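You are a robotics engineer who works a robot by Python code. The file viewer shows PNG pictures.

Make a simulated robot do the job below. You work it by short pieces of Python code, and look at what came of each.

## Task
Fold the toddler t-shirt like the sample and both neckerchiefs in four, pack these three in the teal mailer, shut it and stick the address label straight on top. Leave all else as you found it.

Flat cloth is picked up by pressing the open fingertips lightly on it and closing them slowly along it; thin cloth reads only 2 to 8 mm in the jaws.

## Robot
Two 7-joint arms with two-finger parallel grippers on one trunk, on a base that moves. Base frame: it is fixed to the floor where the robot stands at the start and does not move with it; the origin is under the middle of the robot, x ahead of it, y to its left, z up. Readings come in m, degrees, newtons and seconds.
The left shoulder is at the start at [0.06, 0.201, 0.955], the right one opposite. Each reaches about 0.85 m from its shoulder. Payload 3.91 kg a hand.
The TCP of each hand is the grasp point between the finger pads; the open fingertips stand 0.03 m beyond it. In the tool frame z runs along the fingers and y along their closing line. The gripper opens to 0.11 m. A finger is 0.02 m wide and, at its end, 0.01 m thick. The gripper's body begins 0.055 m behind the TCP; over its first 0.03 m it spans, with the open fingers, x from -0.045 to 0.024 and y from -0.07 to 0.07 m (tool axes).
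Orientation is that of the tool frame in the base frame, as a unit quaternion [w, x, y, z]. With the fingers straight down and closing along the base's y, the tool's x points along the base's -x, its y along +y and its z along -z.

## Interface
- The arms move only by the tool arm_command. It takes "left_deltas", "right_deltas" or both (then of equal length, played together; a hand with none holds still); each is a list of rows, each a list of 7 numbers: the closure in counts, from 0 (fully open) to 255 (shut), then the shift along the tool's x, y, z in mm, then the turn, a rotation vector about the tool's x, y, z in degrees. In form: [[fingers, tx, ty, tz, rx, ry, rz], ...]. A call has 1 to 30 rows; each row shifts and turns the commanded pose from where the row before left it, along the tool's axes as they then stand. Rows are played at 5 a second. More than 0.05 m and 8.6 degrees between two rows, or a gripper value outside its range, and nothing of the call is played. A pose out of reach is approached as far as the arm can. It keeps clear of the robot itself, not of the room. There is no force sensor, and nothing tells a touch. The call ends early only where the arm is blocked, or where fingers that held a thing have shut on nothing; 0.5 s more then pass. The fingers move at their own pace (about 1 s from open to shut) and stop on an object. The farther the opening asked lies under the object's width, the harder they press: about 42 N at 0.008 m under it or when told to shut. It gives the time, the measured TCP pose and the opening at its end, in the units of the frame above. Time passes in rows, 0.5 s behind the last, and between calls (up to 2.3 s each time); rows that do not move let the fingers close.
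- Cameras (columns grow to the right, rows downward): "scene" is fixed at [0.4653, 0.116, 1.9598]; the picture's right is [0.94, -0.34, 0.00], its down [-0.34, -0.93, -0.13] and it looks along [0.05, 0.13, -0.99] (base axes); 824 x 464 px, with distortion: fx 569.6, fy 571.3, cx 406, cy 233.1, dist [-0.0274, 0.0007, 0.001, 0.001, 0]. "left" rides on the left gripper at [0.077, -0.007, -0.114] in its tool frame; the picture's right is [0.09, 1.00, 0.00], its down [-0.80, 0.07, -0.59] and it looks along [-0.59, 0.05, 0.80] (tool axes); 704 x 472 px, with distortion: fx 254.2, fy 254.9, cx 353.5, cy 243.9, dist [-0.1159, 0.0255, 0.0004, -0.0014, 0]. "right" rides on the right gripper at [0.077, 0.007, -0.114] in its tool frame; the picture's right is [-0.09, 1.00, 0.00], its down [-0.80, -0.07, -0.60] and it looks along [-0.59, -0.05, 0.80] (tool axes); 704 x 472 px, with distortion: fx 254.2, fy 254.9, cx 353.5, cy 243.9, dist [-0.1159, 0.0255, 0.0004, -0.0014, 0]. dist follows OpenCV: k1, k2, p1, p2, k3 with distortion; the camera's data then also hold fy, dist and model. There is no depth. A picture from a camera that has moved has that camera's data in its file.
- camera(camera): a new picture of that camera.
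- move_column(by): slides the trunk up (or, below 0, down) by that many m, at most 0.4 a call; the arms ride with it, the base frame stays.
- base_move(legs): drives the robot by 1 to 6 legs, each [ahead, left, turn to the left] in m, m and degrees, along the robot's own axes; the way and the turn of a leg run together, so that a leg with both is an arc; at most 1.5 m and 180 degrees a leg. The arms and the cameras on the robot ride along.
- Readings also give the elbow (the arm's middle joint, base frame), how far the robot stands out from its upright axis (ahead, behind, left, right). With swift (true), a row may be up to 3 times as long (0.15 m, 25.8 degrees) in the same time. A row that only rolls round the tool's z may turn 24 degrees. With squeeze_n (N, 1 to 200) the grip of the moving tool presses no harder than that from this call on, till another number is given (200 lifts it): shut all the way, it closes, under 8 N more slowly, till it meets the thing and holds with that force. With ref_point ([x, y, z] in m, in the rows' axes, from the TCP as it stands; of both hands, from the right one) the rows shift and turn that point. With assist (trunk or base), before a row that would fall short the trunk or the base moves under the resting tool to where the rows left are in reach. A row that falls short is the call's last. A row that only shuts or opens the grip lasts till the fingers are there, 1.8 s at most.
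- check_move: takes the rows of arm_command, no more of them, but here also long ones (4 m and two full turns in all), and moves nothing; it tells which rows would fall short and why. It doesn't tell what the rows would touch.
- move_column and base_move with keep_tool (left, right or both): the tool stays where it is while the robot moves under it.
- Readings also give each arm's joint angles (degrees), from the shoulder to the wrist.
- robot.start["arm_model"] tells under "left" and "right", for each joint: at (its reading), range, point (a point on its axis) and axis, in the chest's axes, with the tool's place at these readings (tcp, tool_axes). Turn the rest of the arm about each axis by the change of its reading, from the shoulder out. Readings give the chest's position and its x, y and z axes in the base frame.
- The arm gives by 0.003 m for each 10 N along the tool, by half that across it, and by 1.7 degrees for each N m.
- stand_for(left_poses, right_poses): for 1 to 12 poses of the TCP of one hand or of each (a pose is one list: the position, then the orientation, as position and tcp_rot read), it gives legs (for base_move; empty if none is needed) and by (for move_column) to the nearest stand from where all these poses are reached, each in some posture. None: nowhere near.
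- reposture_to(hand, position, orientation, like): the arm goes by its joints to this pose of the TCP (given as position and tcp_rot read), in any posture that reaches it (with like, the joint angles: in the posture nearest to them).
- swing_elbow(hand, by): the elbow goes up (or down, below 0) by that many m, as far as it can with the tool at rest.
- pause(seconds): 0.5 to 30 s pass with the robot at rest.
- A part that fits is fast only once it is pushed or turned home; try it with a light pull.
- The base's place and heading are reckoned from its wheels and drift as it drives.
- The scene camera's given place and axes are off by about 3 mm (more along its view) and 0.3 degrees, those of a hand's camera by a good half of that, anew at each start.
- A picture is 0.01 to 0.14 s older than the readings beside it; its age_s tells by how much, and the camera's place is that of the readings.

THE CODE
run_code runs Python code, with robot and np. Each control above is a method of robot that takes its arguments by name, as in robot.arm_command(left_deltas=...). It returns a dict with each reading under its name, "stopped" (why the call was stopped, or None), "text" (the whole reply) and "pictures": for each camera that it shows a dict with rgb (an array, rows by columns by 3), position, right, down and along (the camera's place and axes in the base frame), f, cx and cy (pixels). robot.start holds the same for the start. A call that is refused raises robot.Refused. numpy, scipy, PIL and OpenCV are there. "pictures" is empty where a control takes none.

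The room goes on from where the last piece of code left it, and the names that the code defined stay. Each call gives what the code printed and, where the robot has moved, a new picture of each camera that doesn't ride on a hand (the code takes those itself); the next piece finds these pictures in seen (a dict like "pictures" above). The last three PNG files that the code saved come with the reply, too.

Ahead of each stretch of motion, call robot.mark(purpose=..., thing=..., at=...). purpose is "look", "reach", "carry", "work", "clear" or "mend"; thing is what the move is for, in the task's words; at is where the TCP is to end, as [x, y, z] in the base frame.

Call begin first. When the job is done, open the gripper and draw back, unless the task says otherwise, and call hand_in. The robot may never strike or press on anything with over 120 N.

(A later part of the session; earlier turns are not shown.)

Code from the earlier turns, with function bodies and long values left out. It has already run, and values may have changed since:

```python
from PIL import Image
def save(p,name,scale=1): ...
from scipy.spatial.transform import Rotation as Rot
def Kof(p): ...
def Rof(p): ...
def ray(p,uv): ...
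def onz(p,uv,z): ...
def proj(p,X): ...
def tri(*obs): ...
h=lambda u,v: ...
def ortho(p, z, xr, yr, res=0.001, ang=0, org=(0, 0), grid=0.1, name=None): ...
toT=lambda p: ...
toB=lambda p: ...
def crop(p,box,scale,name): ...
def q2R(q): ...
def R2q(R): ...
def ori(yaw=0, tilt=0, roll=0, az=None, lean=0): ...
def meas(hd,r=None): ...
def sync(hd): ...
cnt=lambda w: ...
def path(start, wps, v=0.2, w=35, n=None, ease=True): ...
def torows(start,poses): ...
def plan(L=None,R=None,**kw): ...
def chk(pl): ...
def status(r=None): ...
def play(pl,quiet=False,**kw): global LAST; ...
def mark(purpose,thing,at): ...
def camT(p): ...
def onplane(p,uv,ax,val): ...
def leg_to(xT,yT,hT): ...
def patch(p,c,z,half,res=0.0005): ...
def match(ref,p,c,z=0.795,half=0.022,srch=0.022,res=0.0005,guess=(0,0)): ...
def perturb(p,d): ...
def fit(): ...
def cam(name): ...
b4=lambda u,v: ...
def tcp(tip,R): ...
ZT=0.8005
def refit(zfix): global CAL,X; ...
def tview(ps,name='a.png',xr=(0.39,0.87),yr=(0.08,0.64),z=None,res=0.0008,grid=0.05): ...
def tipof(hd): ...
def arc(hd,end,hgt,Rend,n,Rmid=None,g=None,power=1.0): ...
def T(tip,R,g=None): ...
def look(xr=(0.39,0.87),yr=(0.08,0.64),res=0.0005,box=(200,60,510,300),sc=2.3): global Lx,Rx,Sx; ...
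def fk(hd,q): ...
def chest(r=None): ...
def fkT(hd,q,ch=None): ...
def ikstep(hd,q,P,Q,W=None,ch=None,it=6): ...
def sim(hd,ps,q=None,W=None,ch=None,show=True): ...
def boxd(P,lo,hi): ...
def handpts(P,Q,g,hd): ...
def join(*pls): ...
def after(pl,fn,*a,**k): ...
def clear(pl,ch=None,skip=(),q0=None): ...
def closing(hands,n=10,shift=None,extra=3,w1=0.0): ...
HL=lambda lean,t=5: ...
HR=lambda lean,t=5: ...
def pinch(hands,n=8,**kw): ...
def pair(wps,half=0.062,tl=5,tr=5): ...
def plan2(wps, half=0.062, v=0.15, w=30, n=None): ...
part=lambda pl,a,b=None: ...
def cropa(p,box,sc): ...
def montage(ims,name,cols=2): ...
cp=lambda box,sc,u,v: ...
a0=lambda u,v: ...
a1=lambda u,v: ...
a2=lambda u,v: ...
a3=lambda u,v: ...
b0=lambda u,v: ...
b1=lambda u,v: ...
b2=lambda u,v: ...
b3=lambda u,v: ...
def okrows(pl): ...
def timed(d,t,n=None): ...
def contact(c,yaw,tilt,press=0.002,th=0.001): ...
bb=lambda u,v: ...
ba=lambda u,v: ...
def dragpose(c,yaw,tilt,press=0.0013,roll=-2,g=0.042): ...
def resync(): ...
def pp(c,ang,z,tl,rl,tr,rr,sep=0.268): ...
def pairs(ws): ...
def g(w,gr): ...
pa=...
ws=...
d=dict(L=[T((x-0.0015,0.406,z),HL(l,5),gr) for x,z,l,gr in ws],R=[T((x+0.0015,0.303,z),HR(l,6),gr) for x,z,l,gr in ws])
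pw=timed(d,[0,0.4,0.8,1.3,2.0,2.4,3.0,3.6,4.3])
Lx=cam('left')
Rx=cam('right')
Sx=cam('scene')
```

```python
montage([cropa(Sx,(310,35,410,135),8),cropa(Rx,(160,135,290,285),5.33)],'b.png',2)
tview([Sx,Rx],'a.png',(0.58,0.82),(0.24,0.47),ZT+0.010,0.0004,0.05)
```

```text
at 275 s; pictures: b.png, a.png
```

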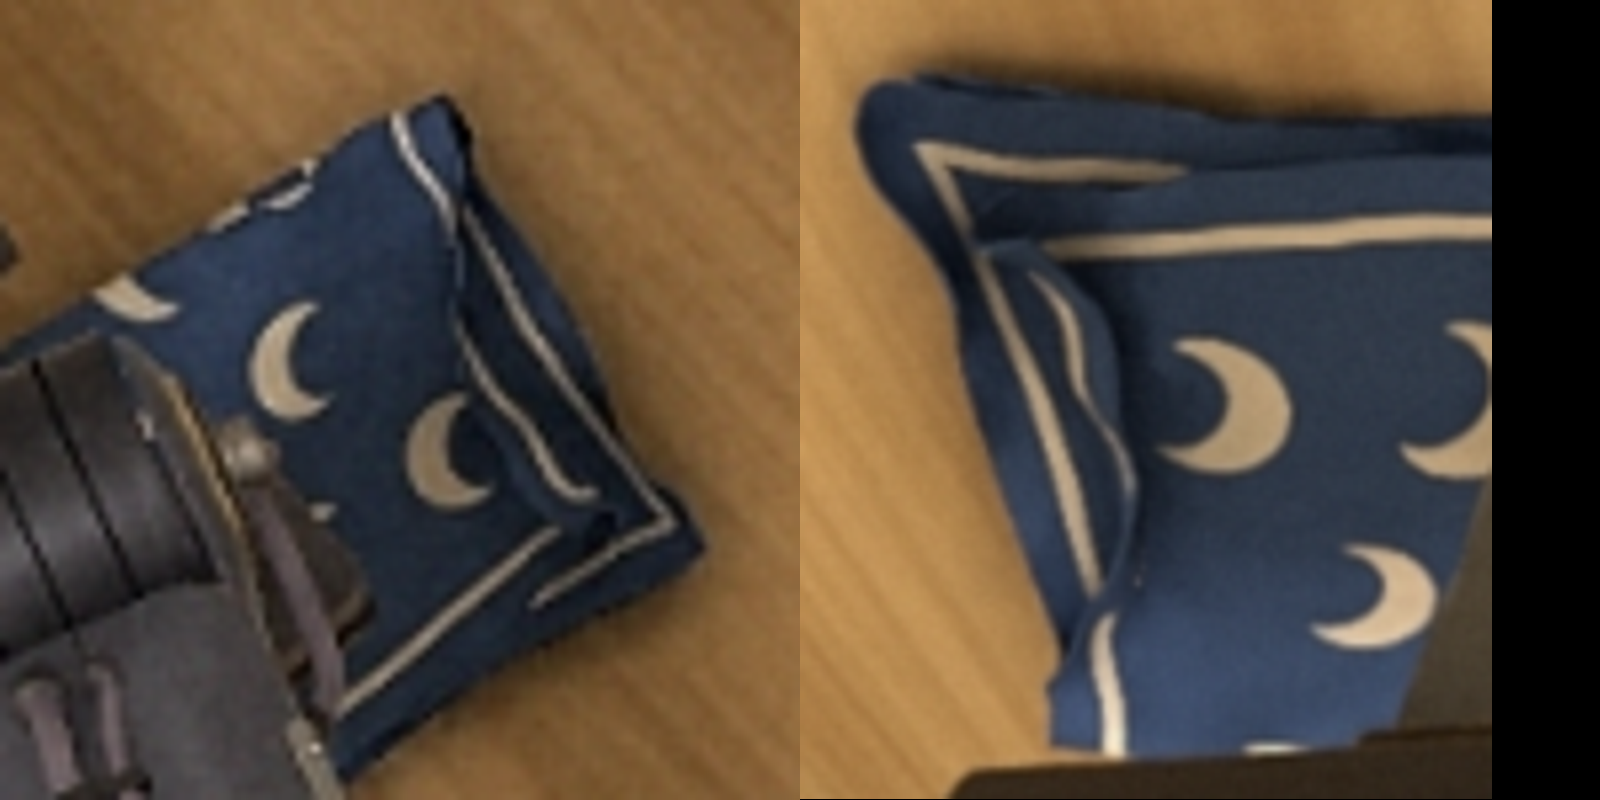

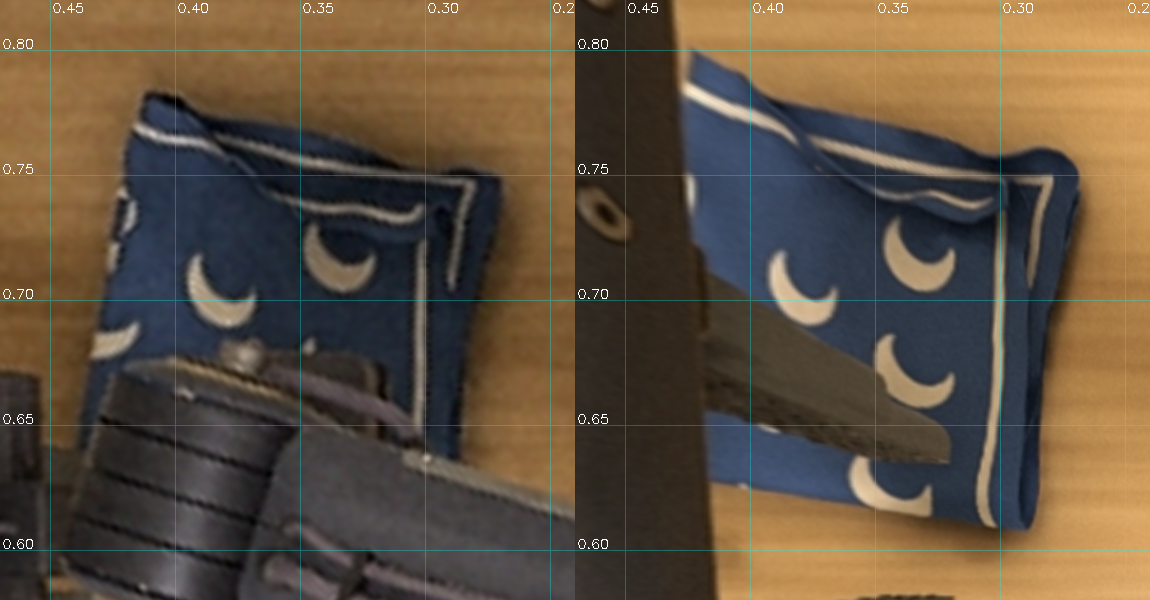

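```python
resync()
def Rz(a): return Rot.from_euler('z',a,degrees=True).as_matrix()
def side(c,ang,z,lean,gr=None,half=0.051,tl=5,tr=6):
    v=Rz(ang)@np.array([0,half,0]);c=np.array([*c,z])
    return T(c+v,Rz(ang)@HL(lean,tl),gr),T(c-v,Rz(ang)@HR(lean,tr),gr)
c=(0.6345,0.3595)
pl=timed(pairs([side((0.626,0.359),-7,0.835,4,0.039),side(c,-8,0.808,4,0.039),side(c,-8,0.8025,4,0.039)]),[0,0.7,1.4,1.9])
clear(pl)
mark('reach','blue neckerchief',(0.6345,0.3595,0.832))
play(pl)
Lx=cam('left');Rx=cam('right')
montage([cropa(Lx,(220,90,480,290),3),cropa(Rx,(220,90,480,290),3)],'b.png')
```

```text
left end q [  -8.   34.  -18.   93.   -5.   49. -102.] elbow [0.3818 0.4367 1.2273] max elbow y 0.440 wrist [0.6282 0.4326 1.036 ] err 0.0000
    {'tipZ': (-1, 10)}
right end q [-15.  70.  47.  70. -62.  73. -12.] elbow [0.4991 0.0001 1.0924] max elbow y 0.000 wrist [0.6079 0.287  1.0356] err 0.0000
    {'tipZ': (-1, 10)}
    arms apart 28 3
left T [0.6402 0.4122 0.8327] err mm [ 0.3 -0.7  0.4] rot 0.3 w 0.0378 elbow [0.3791 0.4339 1.229 ] q [-9.3, 34.1, -19.3, 93.4, -4.4, 48.8, -102.5]
right T [0.6247 0.3062 0.8338] err mm [-0.2 -0.   1.5] rot 0.3 w 0.0378 elbow [ 0.4966 -0.0007  1.096 ] q [-15.0, 69.2, 46.4, 70.5, -61.7, 72.4, -12.5]
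t 277.5 stopped None base [0.0616, 0.2015, 22.3] chest [0.0609, 0.2044, 0.9553]
at 278 s; pictures: scene, b.png
```

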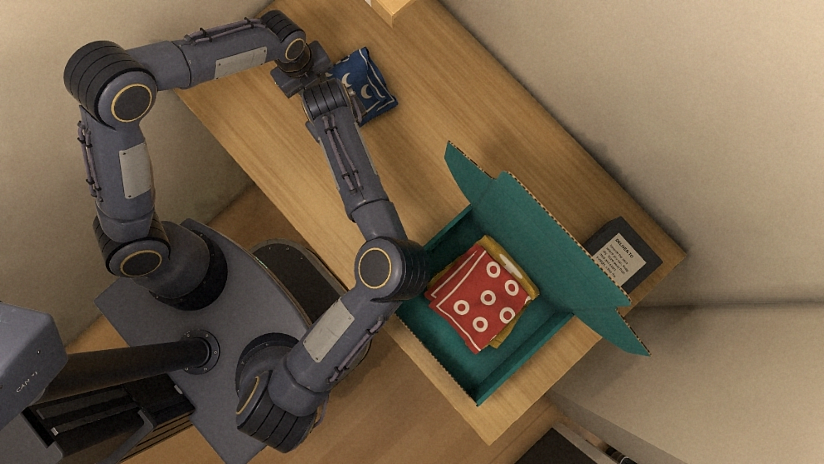

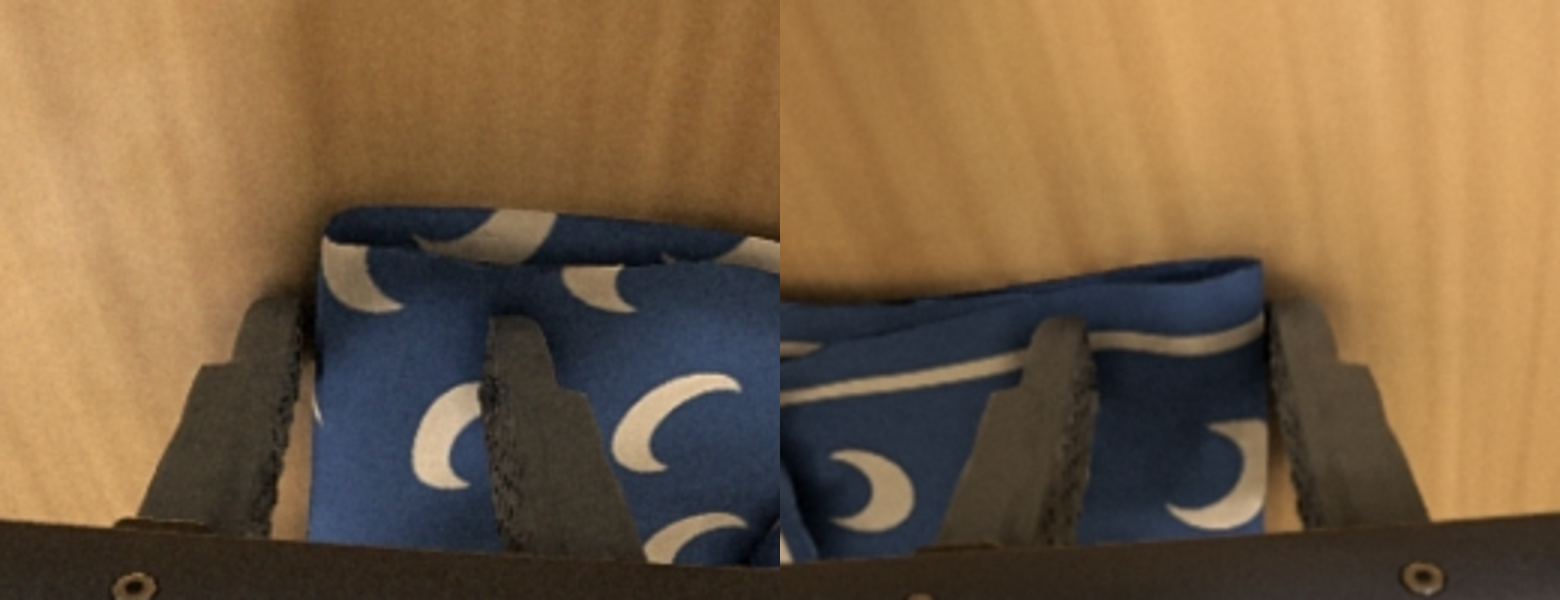

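```python
mark('work','blue neckerchief',(0.647,0.358,0.832))
pinch(['left','right'],n=8,shift={'left':(0.0129,-0.0018,-0.001),'right':(0.0129,-0.0018,0)})
Lx=cam('left');Rx=cam('right');Sx=cam('scene')
montage([cropa(Lx,(220,90,480,290),3),cropa(Rx,(220,90,480,290),3)],'b.png')
tview([Sx],'a.png',(0.40,0.78),(-0.33,0.06),0.84,0.0005,0.05)
```

```text
left T [0.6523 0.4104 0.8343] err mm [-0.5 -0.6  2.6] rot 0.4 w 0.0083 elbow [0.3872 0.4328 1.224 ] q [-8.8, 35.7, -18.7, 90.3, -3.9, 50.4, -102.7]
right T [0.6363 0.3047 0.8344] err mm [-1.5  0.3  1.7] rot 0.3 w 0.0102 elbow [0.4973 0.0012 1.093 ] q [-15.1, 69.9, 46.0, 67.9, -61.5, 73.0, -14.4]
t 280.3 stopped None base [0.0616, 0.2016, 22.3] chest [0.0606, 0.2042, 0.9553]
at 280 s; pictures: scene, b.png, a.png
```

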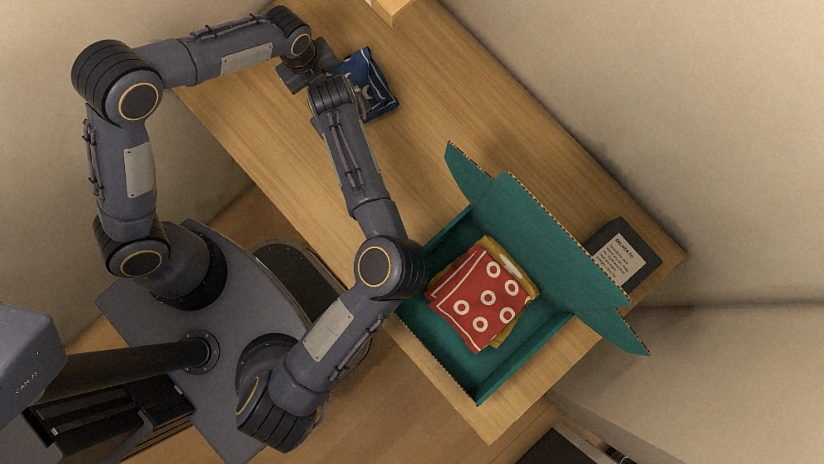

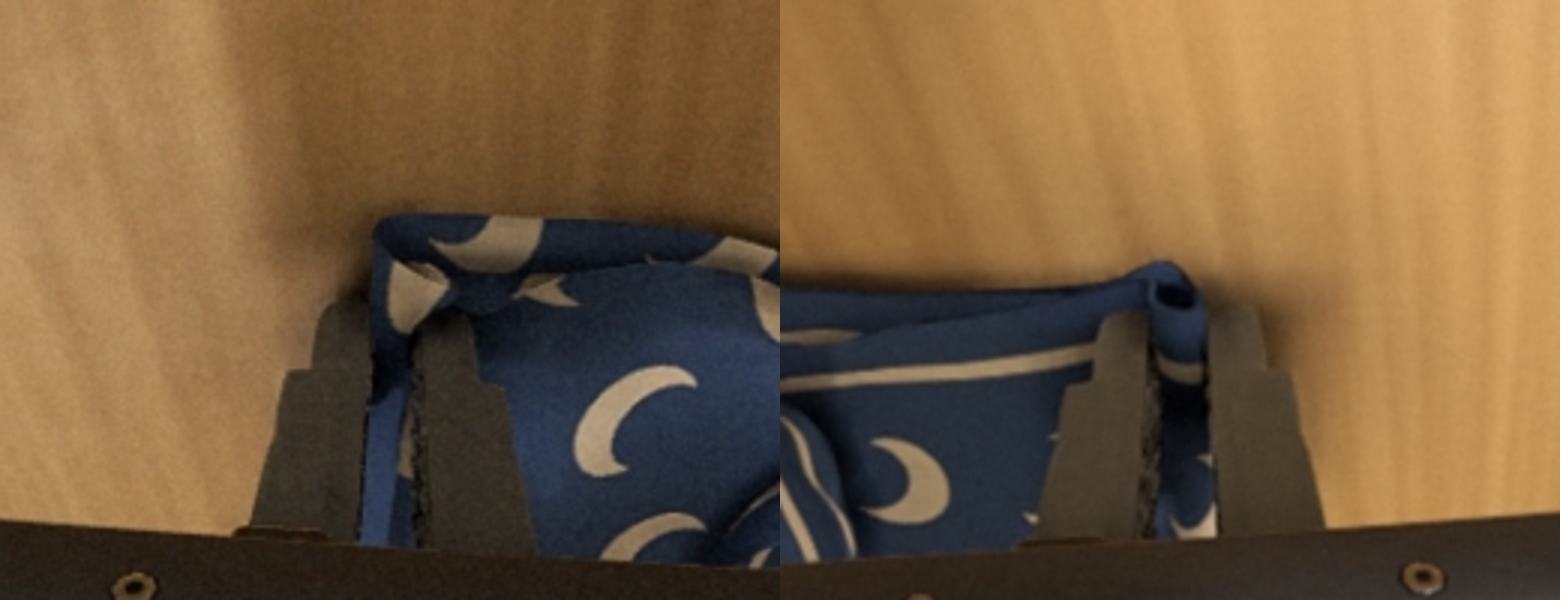

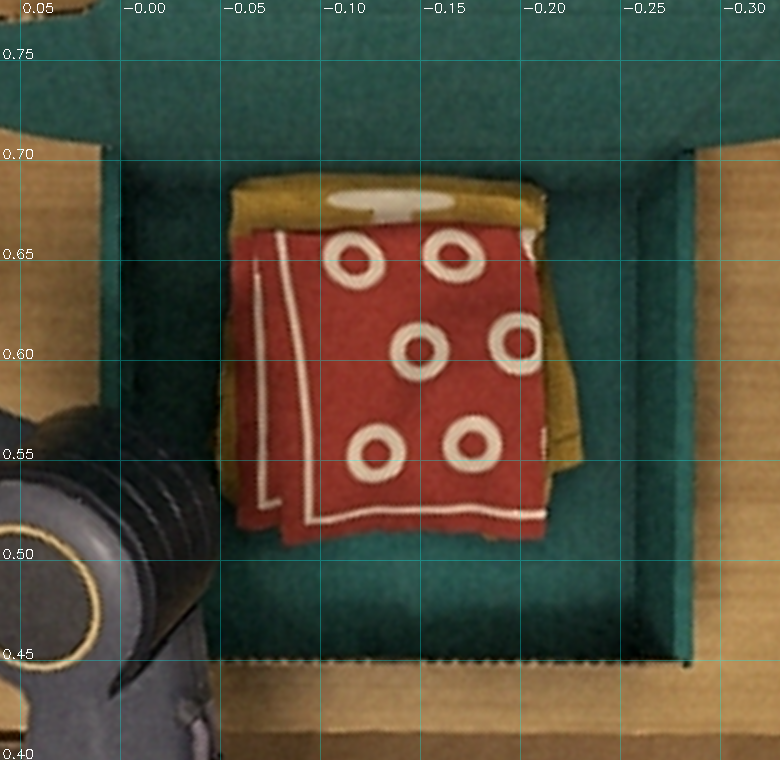

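```python
ws=[side((0.648,0.357),-7,0.85,4),side((0.628,0.345),-4,0.925,4),side((0.585,0.28),-1,1.005,4),side((0.545,0.14),0,1.05,4),side((0.528,-0.02),0,1.055,4),side((0.522,-0.125),0,1.035,4),side((0.522,-0.135),0,1.0,4)]
pc=timed(pairs(ws),[0,0.7,1.3,2.1,3.1,4.1,5.0,5.6])
clear(pc);chk(pc)
```

```text
left end q [-60.  58.  -7.  45.  -6.  88. -34.] elbow [0.3334 0.1956 1.2102] max elbow y 0.435 wrist [ 0.5056 -0.0635  1.2335] err 0.0000
    {'tipZ': (5, 0)}
right end q [ 88.  11.  87.  91. -25.  84. -90.] elbow [ 0.194  -0.2119  1.244 ] max elbow y 0.003 wrist [ 0.5058 -0.2105  1.2332] err 0.0000
    {'tipZ': (5, 0)}
    arms apart 28 1
rows [29, 29] every row is in reach
at 280 s; pictures: scene
```

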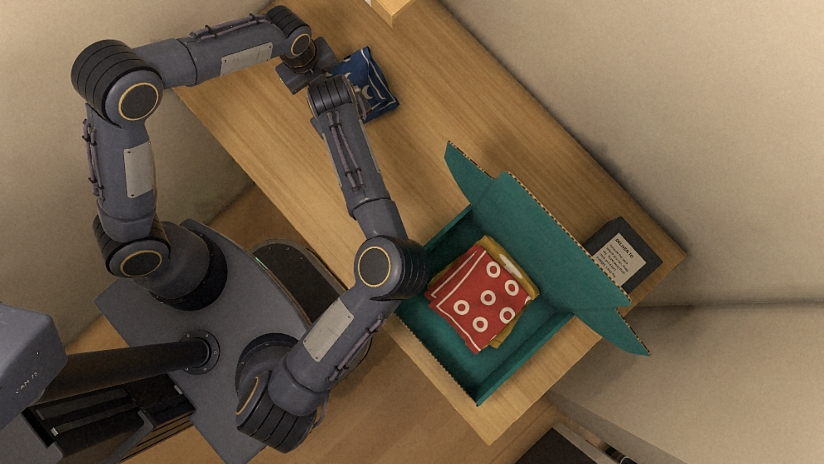

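```python
mark('carry','blue neckerchief',(0.64,-0.135,0.9))
play(part(pc,0,13))
Lx=cam('left');Rx=cam('right');Sx=cam('scene')
montage([cropa(Lx,(240,100,480,300),3.3),cropa(Rx,(240,100,480,300),3.3)],'b.png')
```

```text
left T [0.5624 0.2791 1.0607] err mm [-1.1 -1.   0.3] rot 0.2 w 0.0077 elbow [0.2613 0.4258 1.28  ] q [-38.7, 15.3, -16.3, 86.1, -11.3, 81.3, -66.6]
right T [0.5617 0.1719 1.0601] err mm [-1.2 -0.4 -0.2] rot 0.1 w 0.0099 elbow [ 0.4031 -0.1213  1.204 ] q [-1.6, 38.9, 63.0, 78.0, -44.5, 93.9, -27.4]
t 283.5 stopped None base [0.0616, 0.2016, 22.3] chest [0.0609, 0.2039, 0.9547]
at 284 s; pictures: scene, b.png
```

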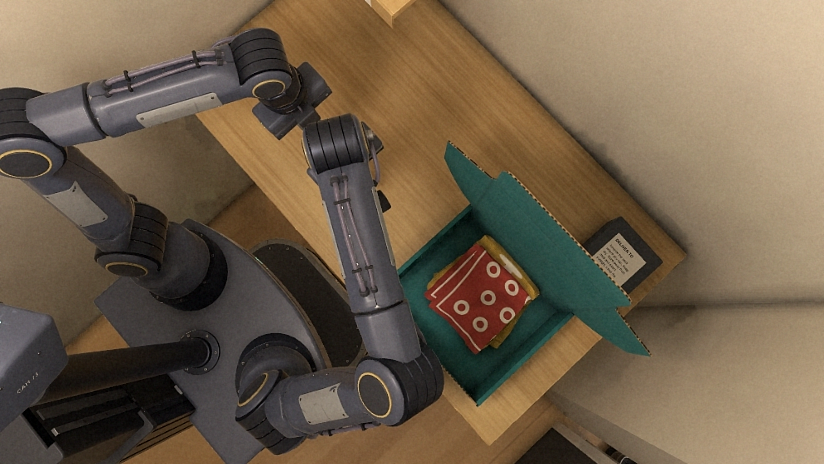

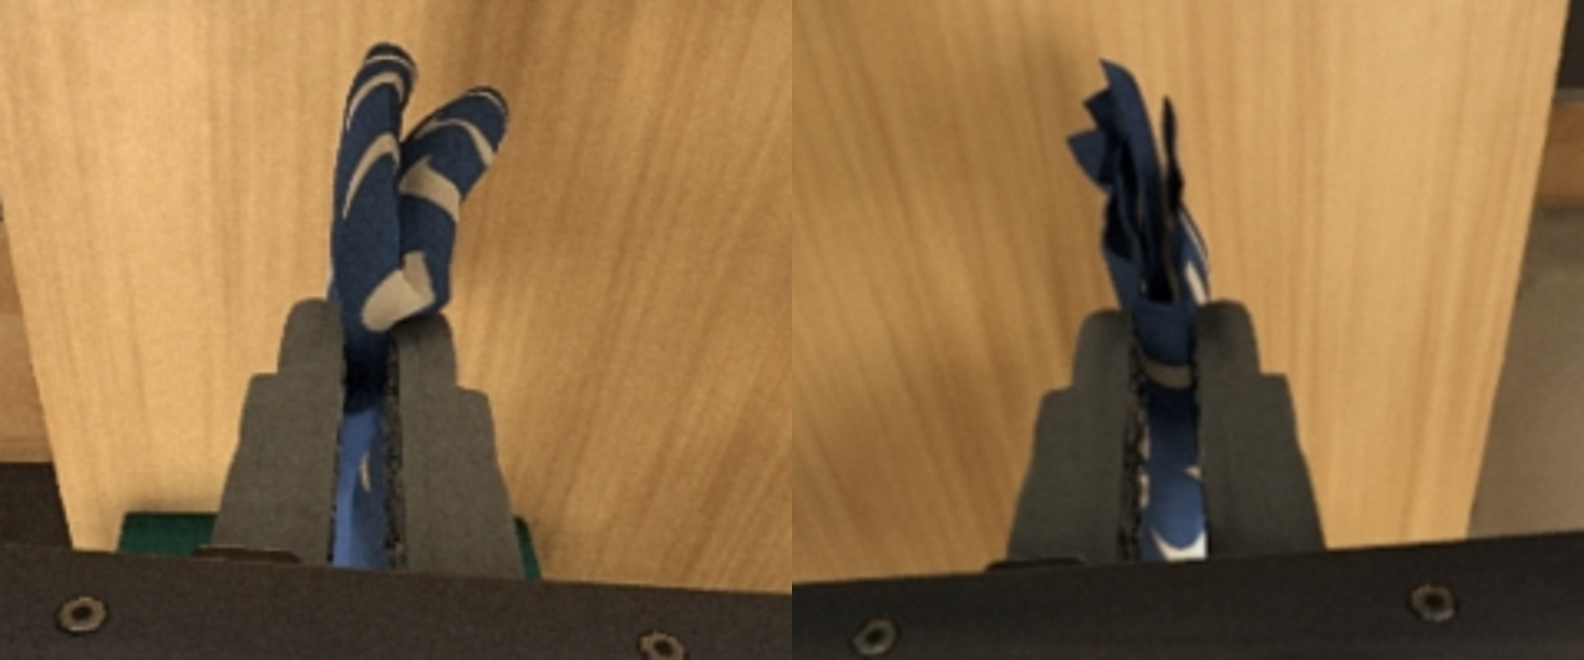

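```python
play(part(pc,13,29))
Lx=cam('left');Rx=cam('right');Sx=cam('scene')
montage([cropa(Lx,(150,40,600,320),2.5),cropa(Rx,(130,40,580,320),2.5)],'b.png',1)
```

```text
left T [ 0.5185 -0.0814  1.0308] err mm [-1.5 -0.   1. ] rot 0.2 w 0.0077 elbow [0.3319 0.1994 1.213 ] q [-60.1, 56.8, -5.5, 46.0, -7.2, 87.5, -33.2]
right T [ 0.5178 -0.1889  1.0297] err mm [-2.1  0.3 -0.1] rot 0.1 w 0.0099 elbow [ 0.1936 -0.2507  1.216 ] q [88.7, 19.5, 97.1, 92.0, -33.8, 88.5, -82.2]
t 290.4 stopped None base [0.0616, 0.2015, 22.3] chest [0.061, 0.202, 0.9548]
at 291 s; pictures: scene, b.png
```

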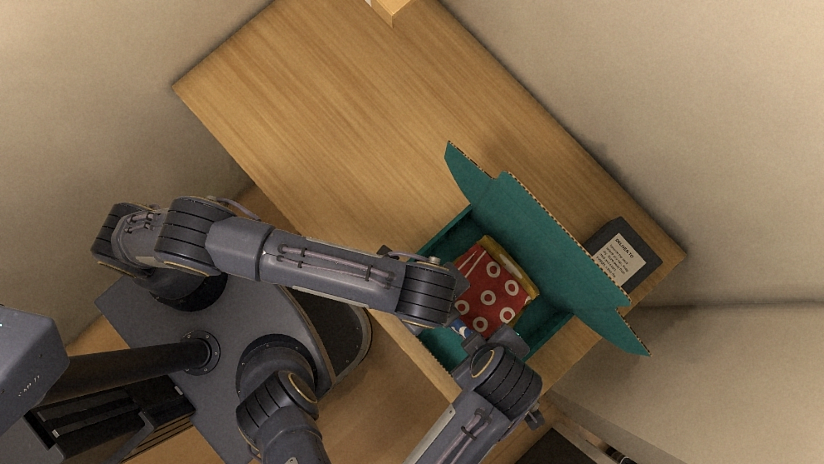

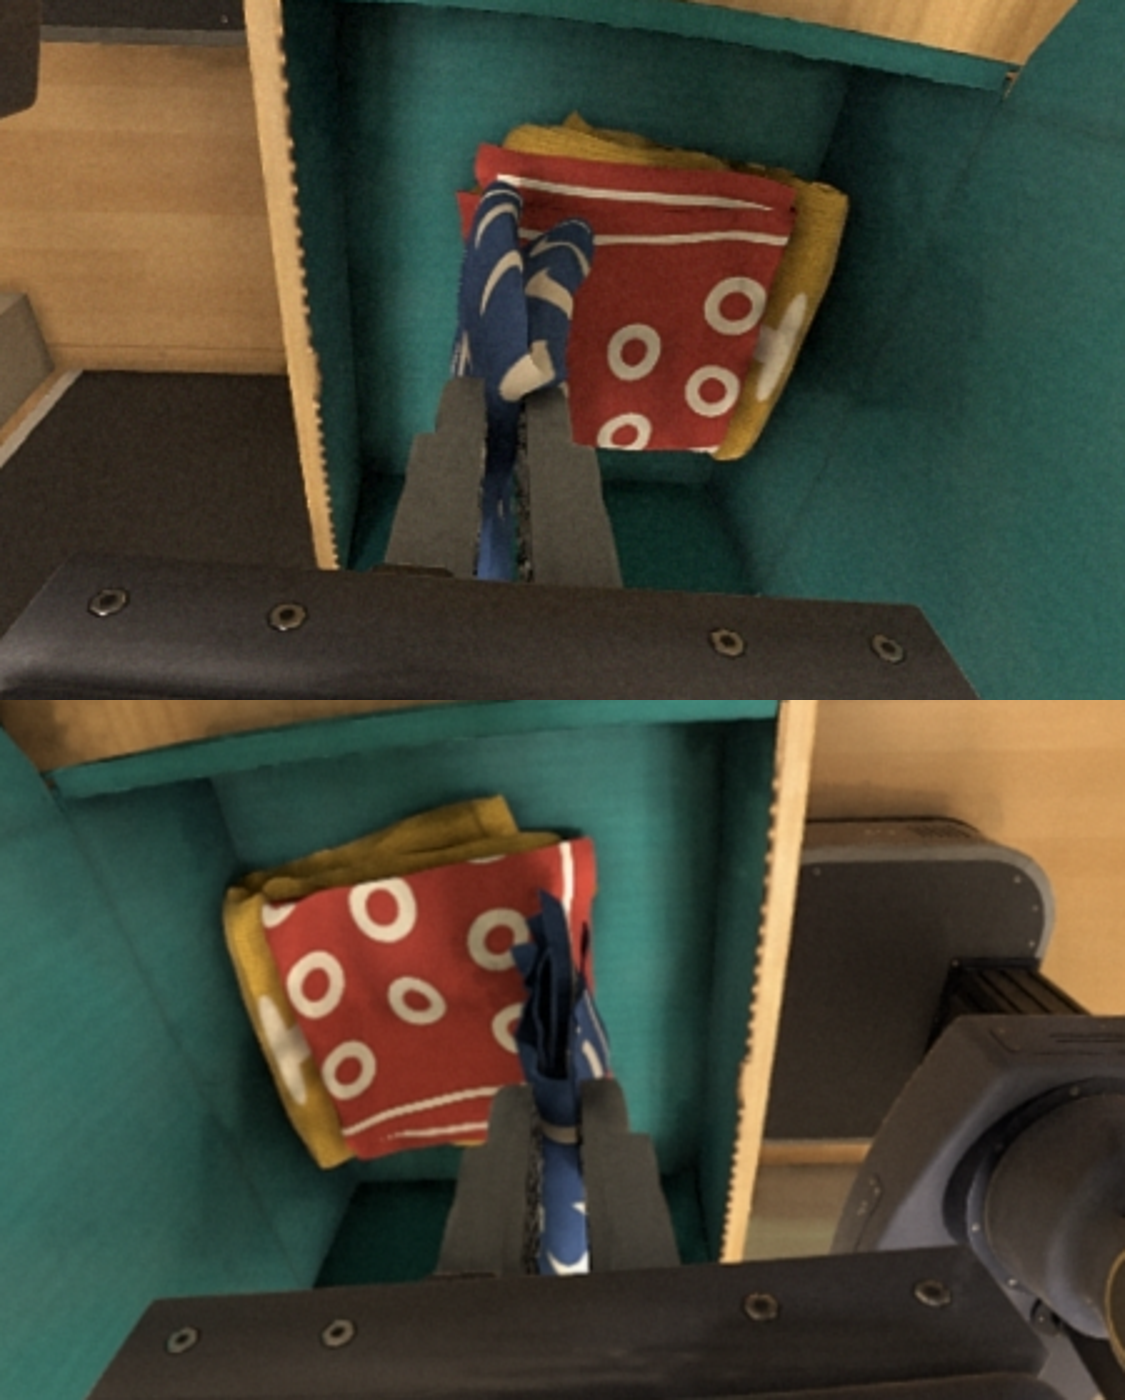

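```python
fl=lambda u,v:(150+u/2.5,40+v/2.5); fr=lambda u,v:(130+u/2.5,40+(v-700)/2.5)
for nm,a,b in [('A',(735,305),(348,1070)),('B',(713,391),(315,985)),('C',(633,352),(416,1000)),('D',(622,432),(383,908))]:
    print(nm,tri((Lx,fl(*a)),(Rx,fr(*b))))
# hanging corners on plane x
for nm,p,uv in [('Lnear',Lx,fl(497,178)),('Lfar',Lx,fl(580,220)),('R1',Rx,fr(542,890)),('R3',Rx,fr(513,948))]:
    print(nm,[np.round(onz(p,uv,z),4) for z in (0.87,0.88,0.89)])
```

```text
A (array([ 0.6529, -0.1158,  0.8411]), array([0.0014, 0.0014]))
B (array([ 0.6547, -0.1659,  0.8428]), array([0.0011, 0.0011]))
C (array([ 0.6073, -0.1497,  0.8338]), array([0.0015, 0.0015]))
D (array([ 0.6102, -0.1984,  0.8393]), array([0.0019, 0.0019]))
Lnear [array([ 0.5232, -0.0579,  0.87  ]), array([ 0.5224, -0.0555,  0.88  ]), array([ 0.5217, -0.0531,  0.89  ])]
Lfar [array([ 0.5587, -0.0719,  0.87  ]), array([ 0.5566, -0.069 ,  0.88  ]), array([ 0.5546, -0.0661,  0.89  ])]
R1 [array([ 0.5339, -0.2081,  0.87  ]), array([ 0.5328, -0.2108,  0.88  ]), array([ 0.5317, -0.2135,  0.89  ])]
R3 [array([ 0.5489, -0.1852,  0.87  ]), array([ 0.5472, -0.1888,  0.88  ]), array([ 0.5455, -0.1923,  0.89  ])]
at 291 s; pictures: none, as the robot has not moved
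```

```python
resync()
y=-0.135
ws=[side((0.511,y),0,0.982,5),side((0.522,y),0,0.964,6),side((0.552,y),0,0.946,8),side((0.588,y),0,0.924,10),side((0.620,y),0,0.895,12),side((0.638,y),0,0.868,14)]
pc=timed(pairs(ws),[0,0.6,1.1,1.7,2.3,2.9,3.6])
clear(pc);chk(pc)
```

```text
left end q [-53.  69.  -9.  47. -13.  66. -39.] elbow [0.3833 0.1701 1.1546] max elbow y 0.202 wrist [ 0.5813 -0.0635  1.0951] err 0.0000
    {'lid': (4, 18), 'wB': (49, 18)}
right end q [ 63.  39.  71.  93. -56.  67. -73.] elbow [ 0.2873 -0.3049  1.1381] max elbow y -0.254 wrist [ 0.5815 -0.2105  1.0948] err 0.0000
    {'lid': (4, 18), 'wR': (48, 18), 'wB': (49, 18)}
    arms apart 27 0
rows [19, 19] every row is in reach
at 291 s; pictures: scene
```

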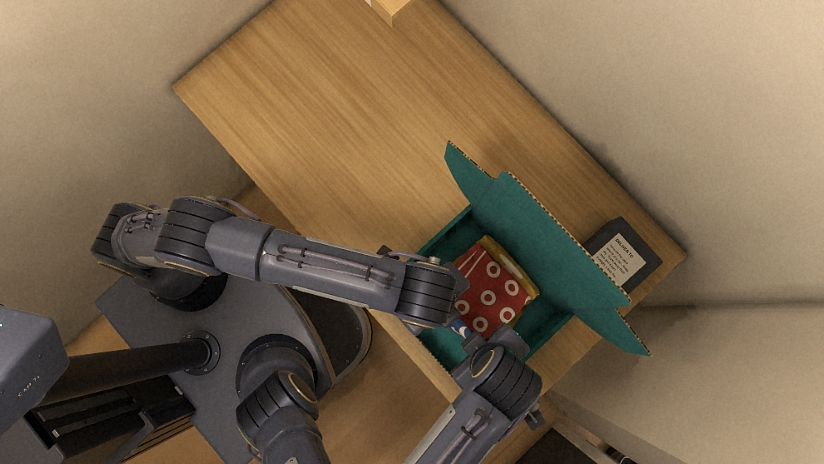

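```python
play(part(pc,0,10))
Lx=cam('left');Rx=cam('right')
montage([cropa(Lx,(150,40,600,320),2.5),cropa(Rx,(130,40,580,320),2.5)],'b.png',1)
```

```text
left T [ 0.5612 -0.0817  0.9671] err mm [ 0.2 -0.3 -0.5] rot 0.4 w 0.0077 elbow [0.3456 0.1905 1.199 ] q [-58.2, 59.9, -8.5, 52.0, -8.8, 74.9, -35.4]
right T [ 0.5612 -0.1895  0.9671] err mm [ 0.1 -0.4 -0.5] rot 0.3 w 0.0099 elbow [ 0.2243 -0.2762  1.19  ] q [77.0, 26.0, 84.4, 96.0, -41.9, 76.3, -78.4]
t 293.2 stopped None base [0.0616, 0.2015, 22.3] chest [0.0613, 0.2019, 0.9546]
at 293 s; pictures: scene, b.png
```

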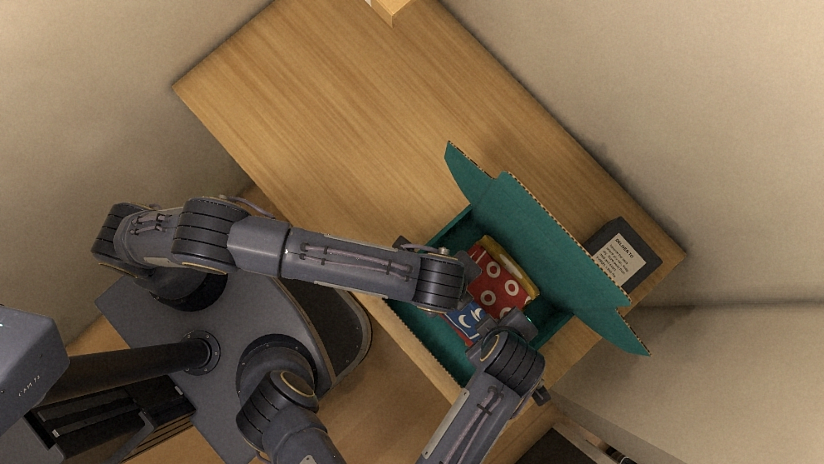

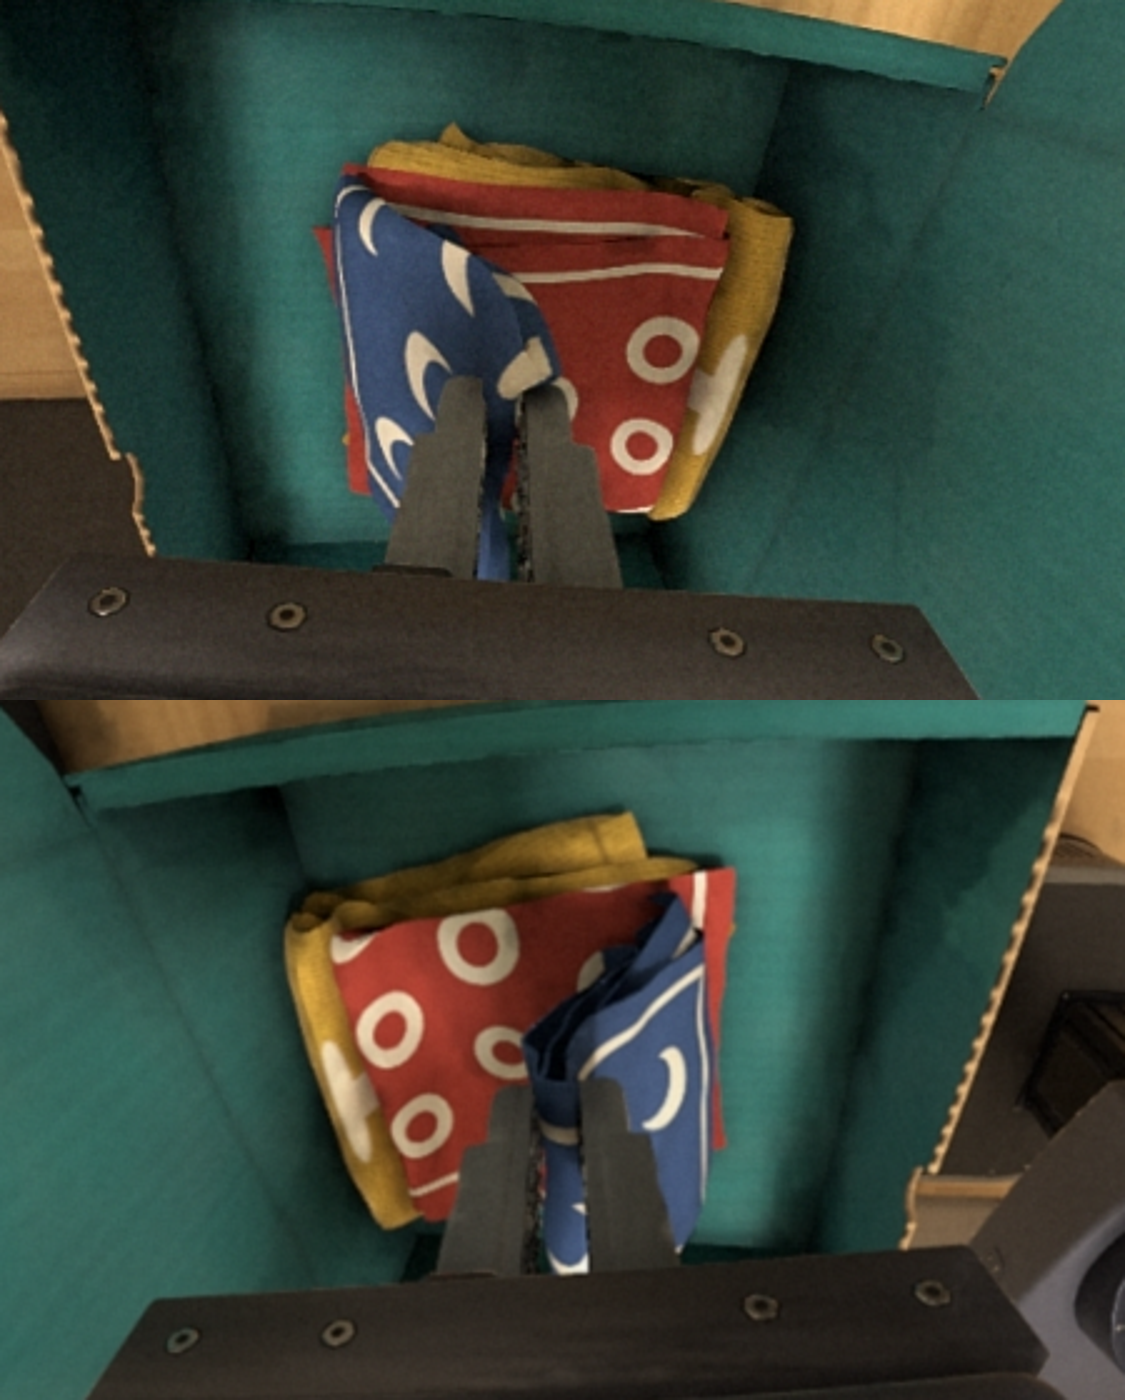

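```python
ws=[side((0.594,y),0,0.929,10),side((0.624,y),0,0.902,12),side((0.641,y),0,0.868,14)]
pc=timed(pairs(ws),[0,0.6,1.2,1.9])
play(pc)
Lx=cam('left');Rx=cam('right')
montage([cropa(Lx,(100,40,550,320),2.5),cropa(Rx,(160,40,610,320),2.5)],'b.png',1)
```

```text
left T [ 0.6348 -0.0818  0.8974] err mm [ 1.1 -0.4  0.4] rot 0.2 w 0.0077 elbow [0.383 0.171 1.153] q [-52.7, 69.4, -10.0, 46.4, -11.8, 66.6, -39.2]
right T [ 0.6338 -0.1895  0.8968] err mm [-0.  -0.4 -0.1] rot 0.3 w 0.0099 elbow [ 0.2878 -0.3032  1.139 ] q [62.6, 38.6, 71.3, 92.4, -55.4, 66.9, -73.3]
t 296.1 stopped None base [0.0616, 0.2016, 22.3] chest [0.0617, 0.202, 0.9551]
at 296 s; pictures: scene, b.png
```

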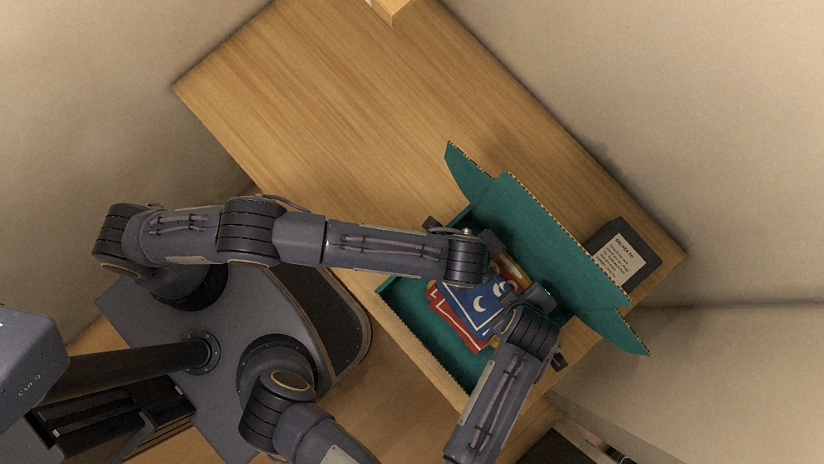

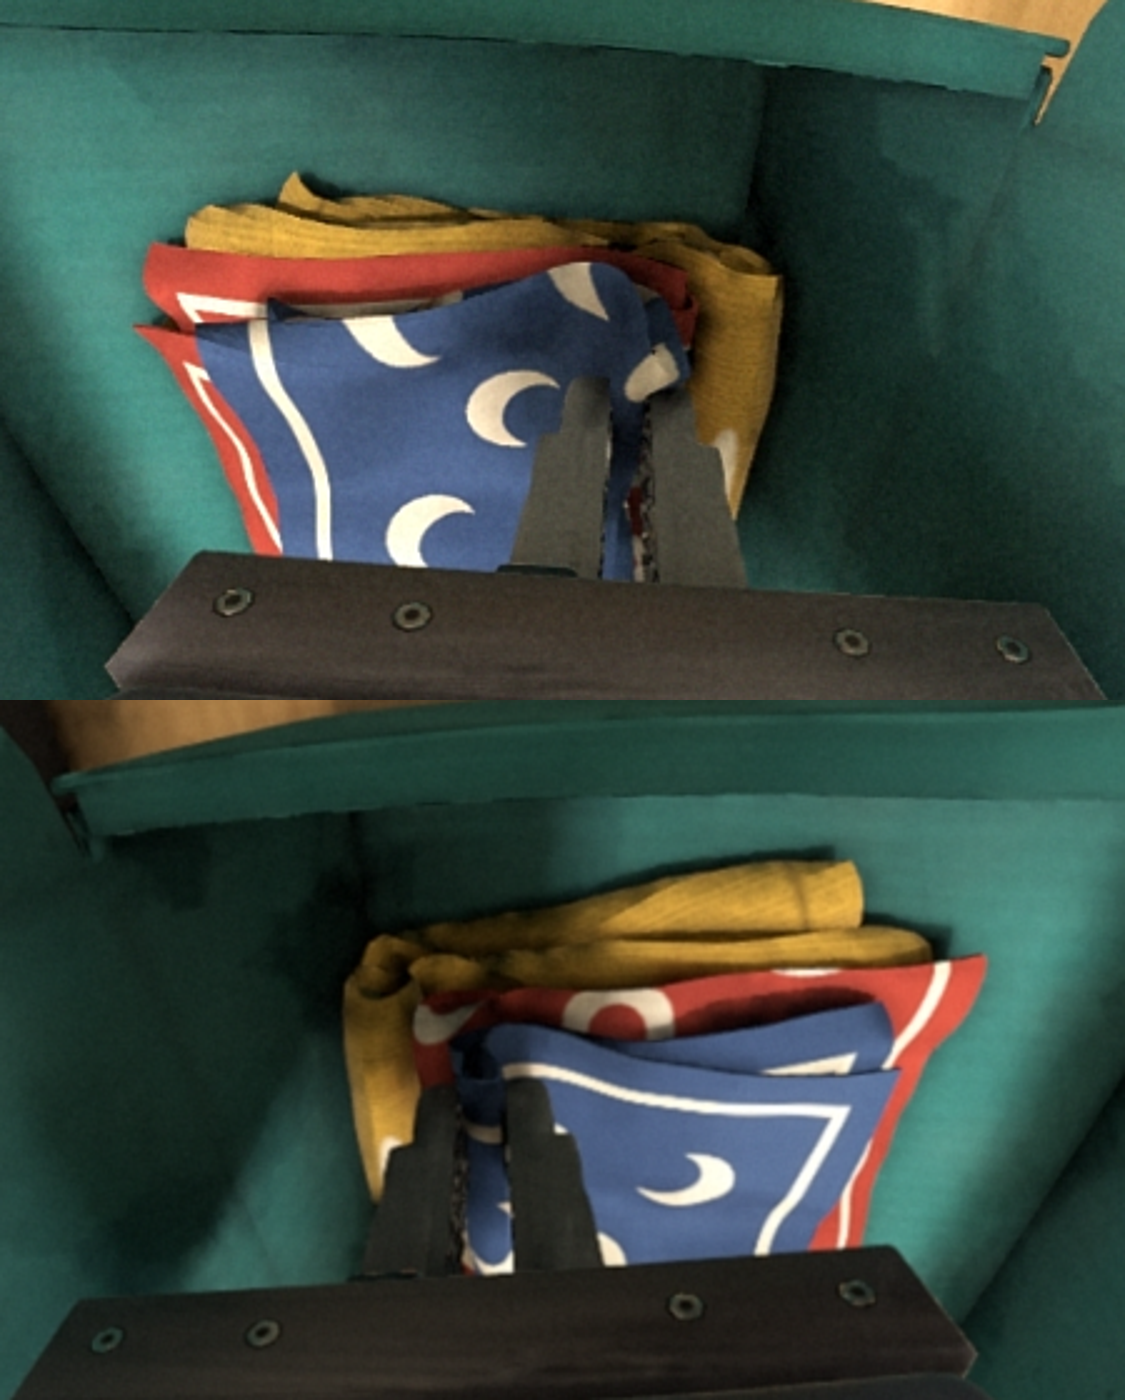

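```python
resync()
ws=[side((0.641,y),0,0.869,16,0.024),side((0.642,y),0,0.869,19,0.024),side((0.655,y),0,0.867,26,0.024),side((0.668,y),0,0.868,33,0.024),side((0.668,y),0,0.895,33,0.024),
    side((0.645,y),0,0.95,30,0.028,half=0.06),side((0.59,y),0,1.02,28,0.035,half=0.085)]
pc=timed(pairs(ws),[0,0.4,0.8,1.4,2.0,2.5,3.2,4.2])
clear(pc);chk(pc)
```

```text
left end q [-67.  49. -18.  62. -19.  66. -33.] elbow [0.2926 0.2193 1.244 ] max elbow y 0.219 wrist [ 0.48   -0.0295  1.2267] err 0.0000
    {'lid': (1, 0), 'wL': (48, 10), 'wB': (10, 10)}
right end q [ 97.  27. 107.  93. -43.  69. -84.] elbow [ 0.1738 -0.2852  1.1849] max elbow y -0.285 wrist [ 0.4803 -0.2445  1.2264] err 0.0000
    {'lid': (1, 0), 'wR': (39, 9), 'wB': (10, 10)}
    arms apart 28 0
rows [22, 22] every row is in reach
at 296 s; pictures: scene
```

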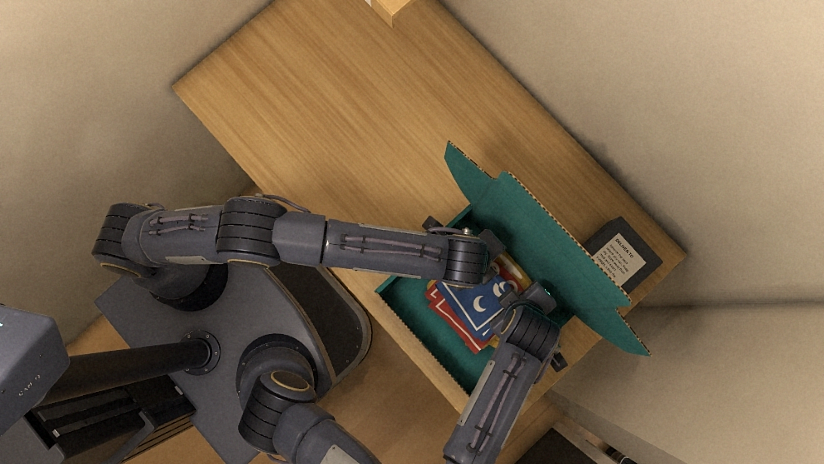

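```python
mark('clear','blue neckerchief',(0.576,-0.135,1.046))
play(pc)
Lx=cam('left');Rx=cam('right');Sx=cam('scene')
Image.fromarray(np.vstack([Lx['rgb'],Rx['rgb']])).resize((1056,1416),Image.LANCZOS).save('b.png')
tview([Sx],'a.png',(0.40,0.78),(-0.33,0.06),0.85,0.0005,0.05)
LA,RA,SA=Lx,Rx,Sx
```

```text
left T [ 0.5753 -0.0468  1.0459] err mm [-0.7  0.6 -0.5] rot 0.3 w 0.0333 elbow [0.2894 0.2221 1.245 ] q [-67.5, 48.9, -18.6, 62.3, -18.4, 65.9, -33.7]
right T [ 0.5758 -0.2232  1.0461] err mm [-0.2 -0.1 -0.2] rot 0.2 w 0.033 elbow [ 0.1719 -0.2829  1.186 ] q [97.1, 27.1, 107.1, 93.4, -43.2, 69.0, -84.3]
t 301.0 stopped None base [0.0616, 0.2016, 22.3] chest [0.061, 0.2019, 0.9552]
at 301 s; pictures: scene, b.png, a.png
```

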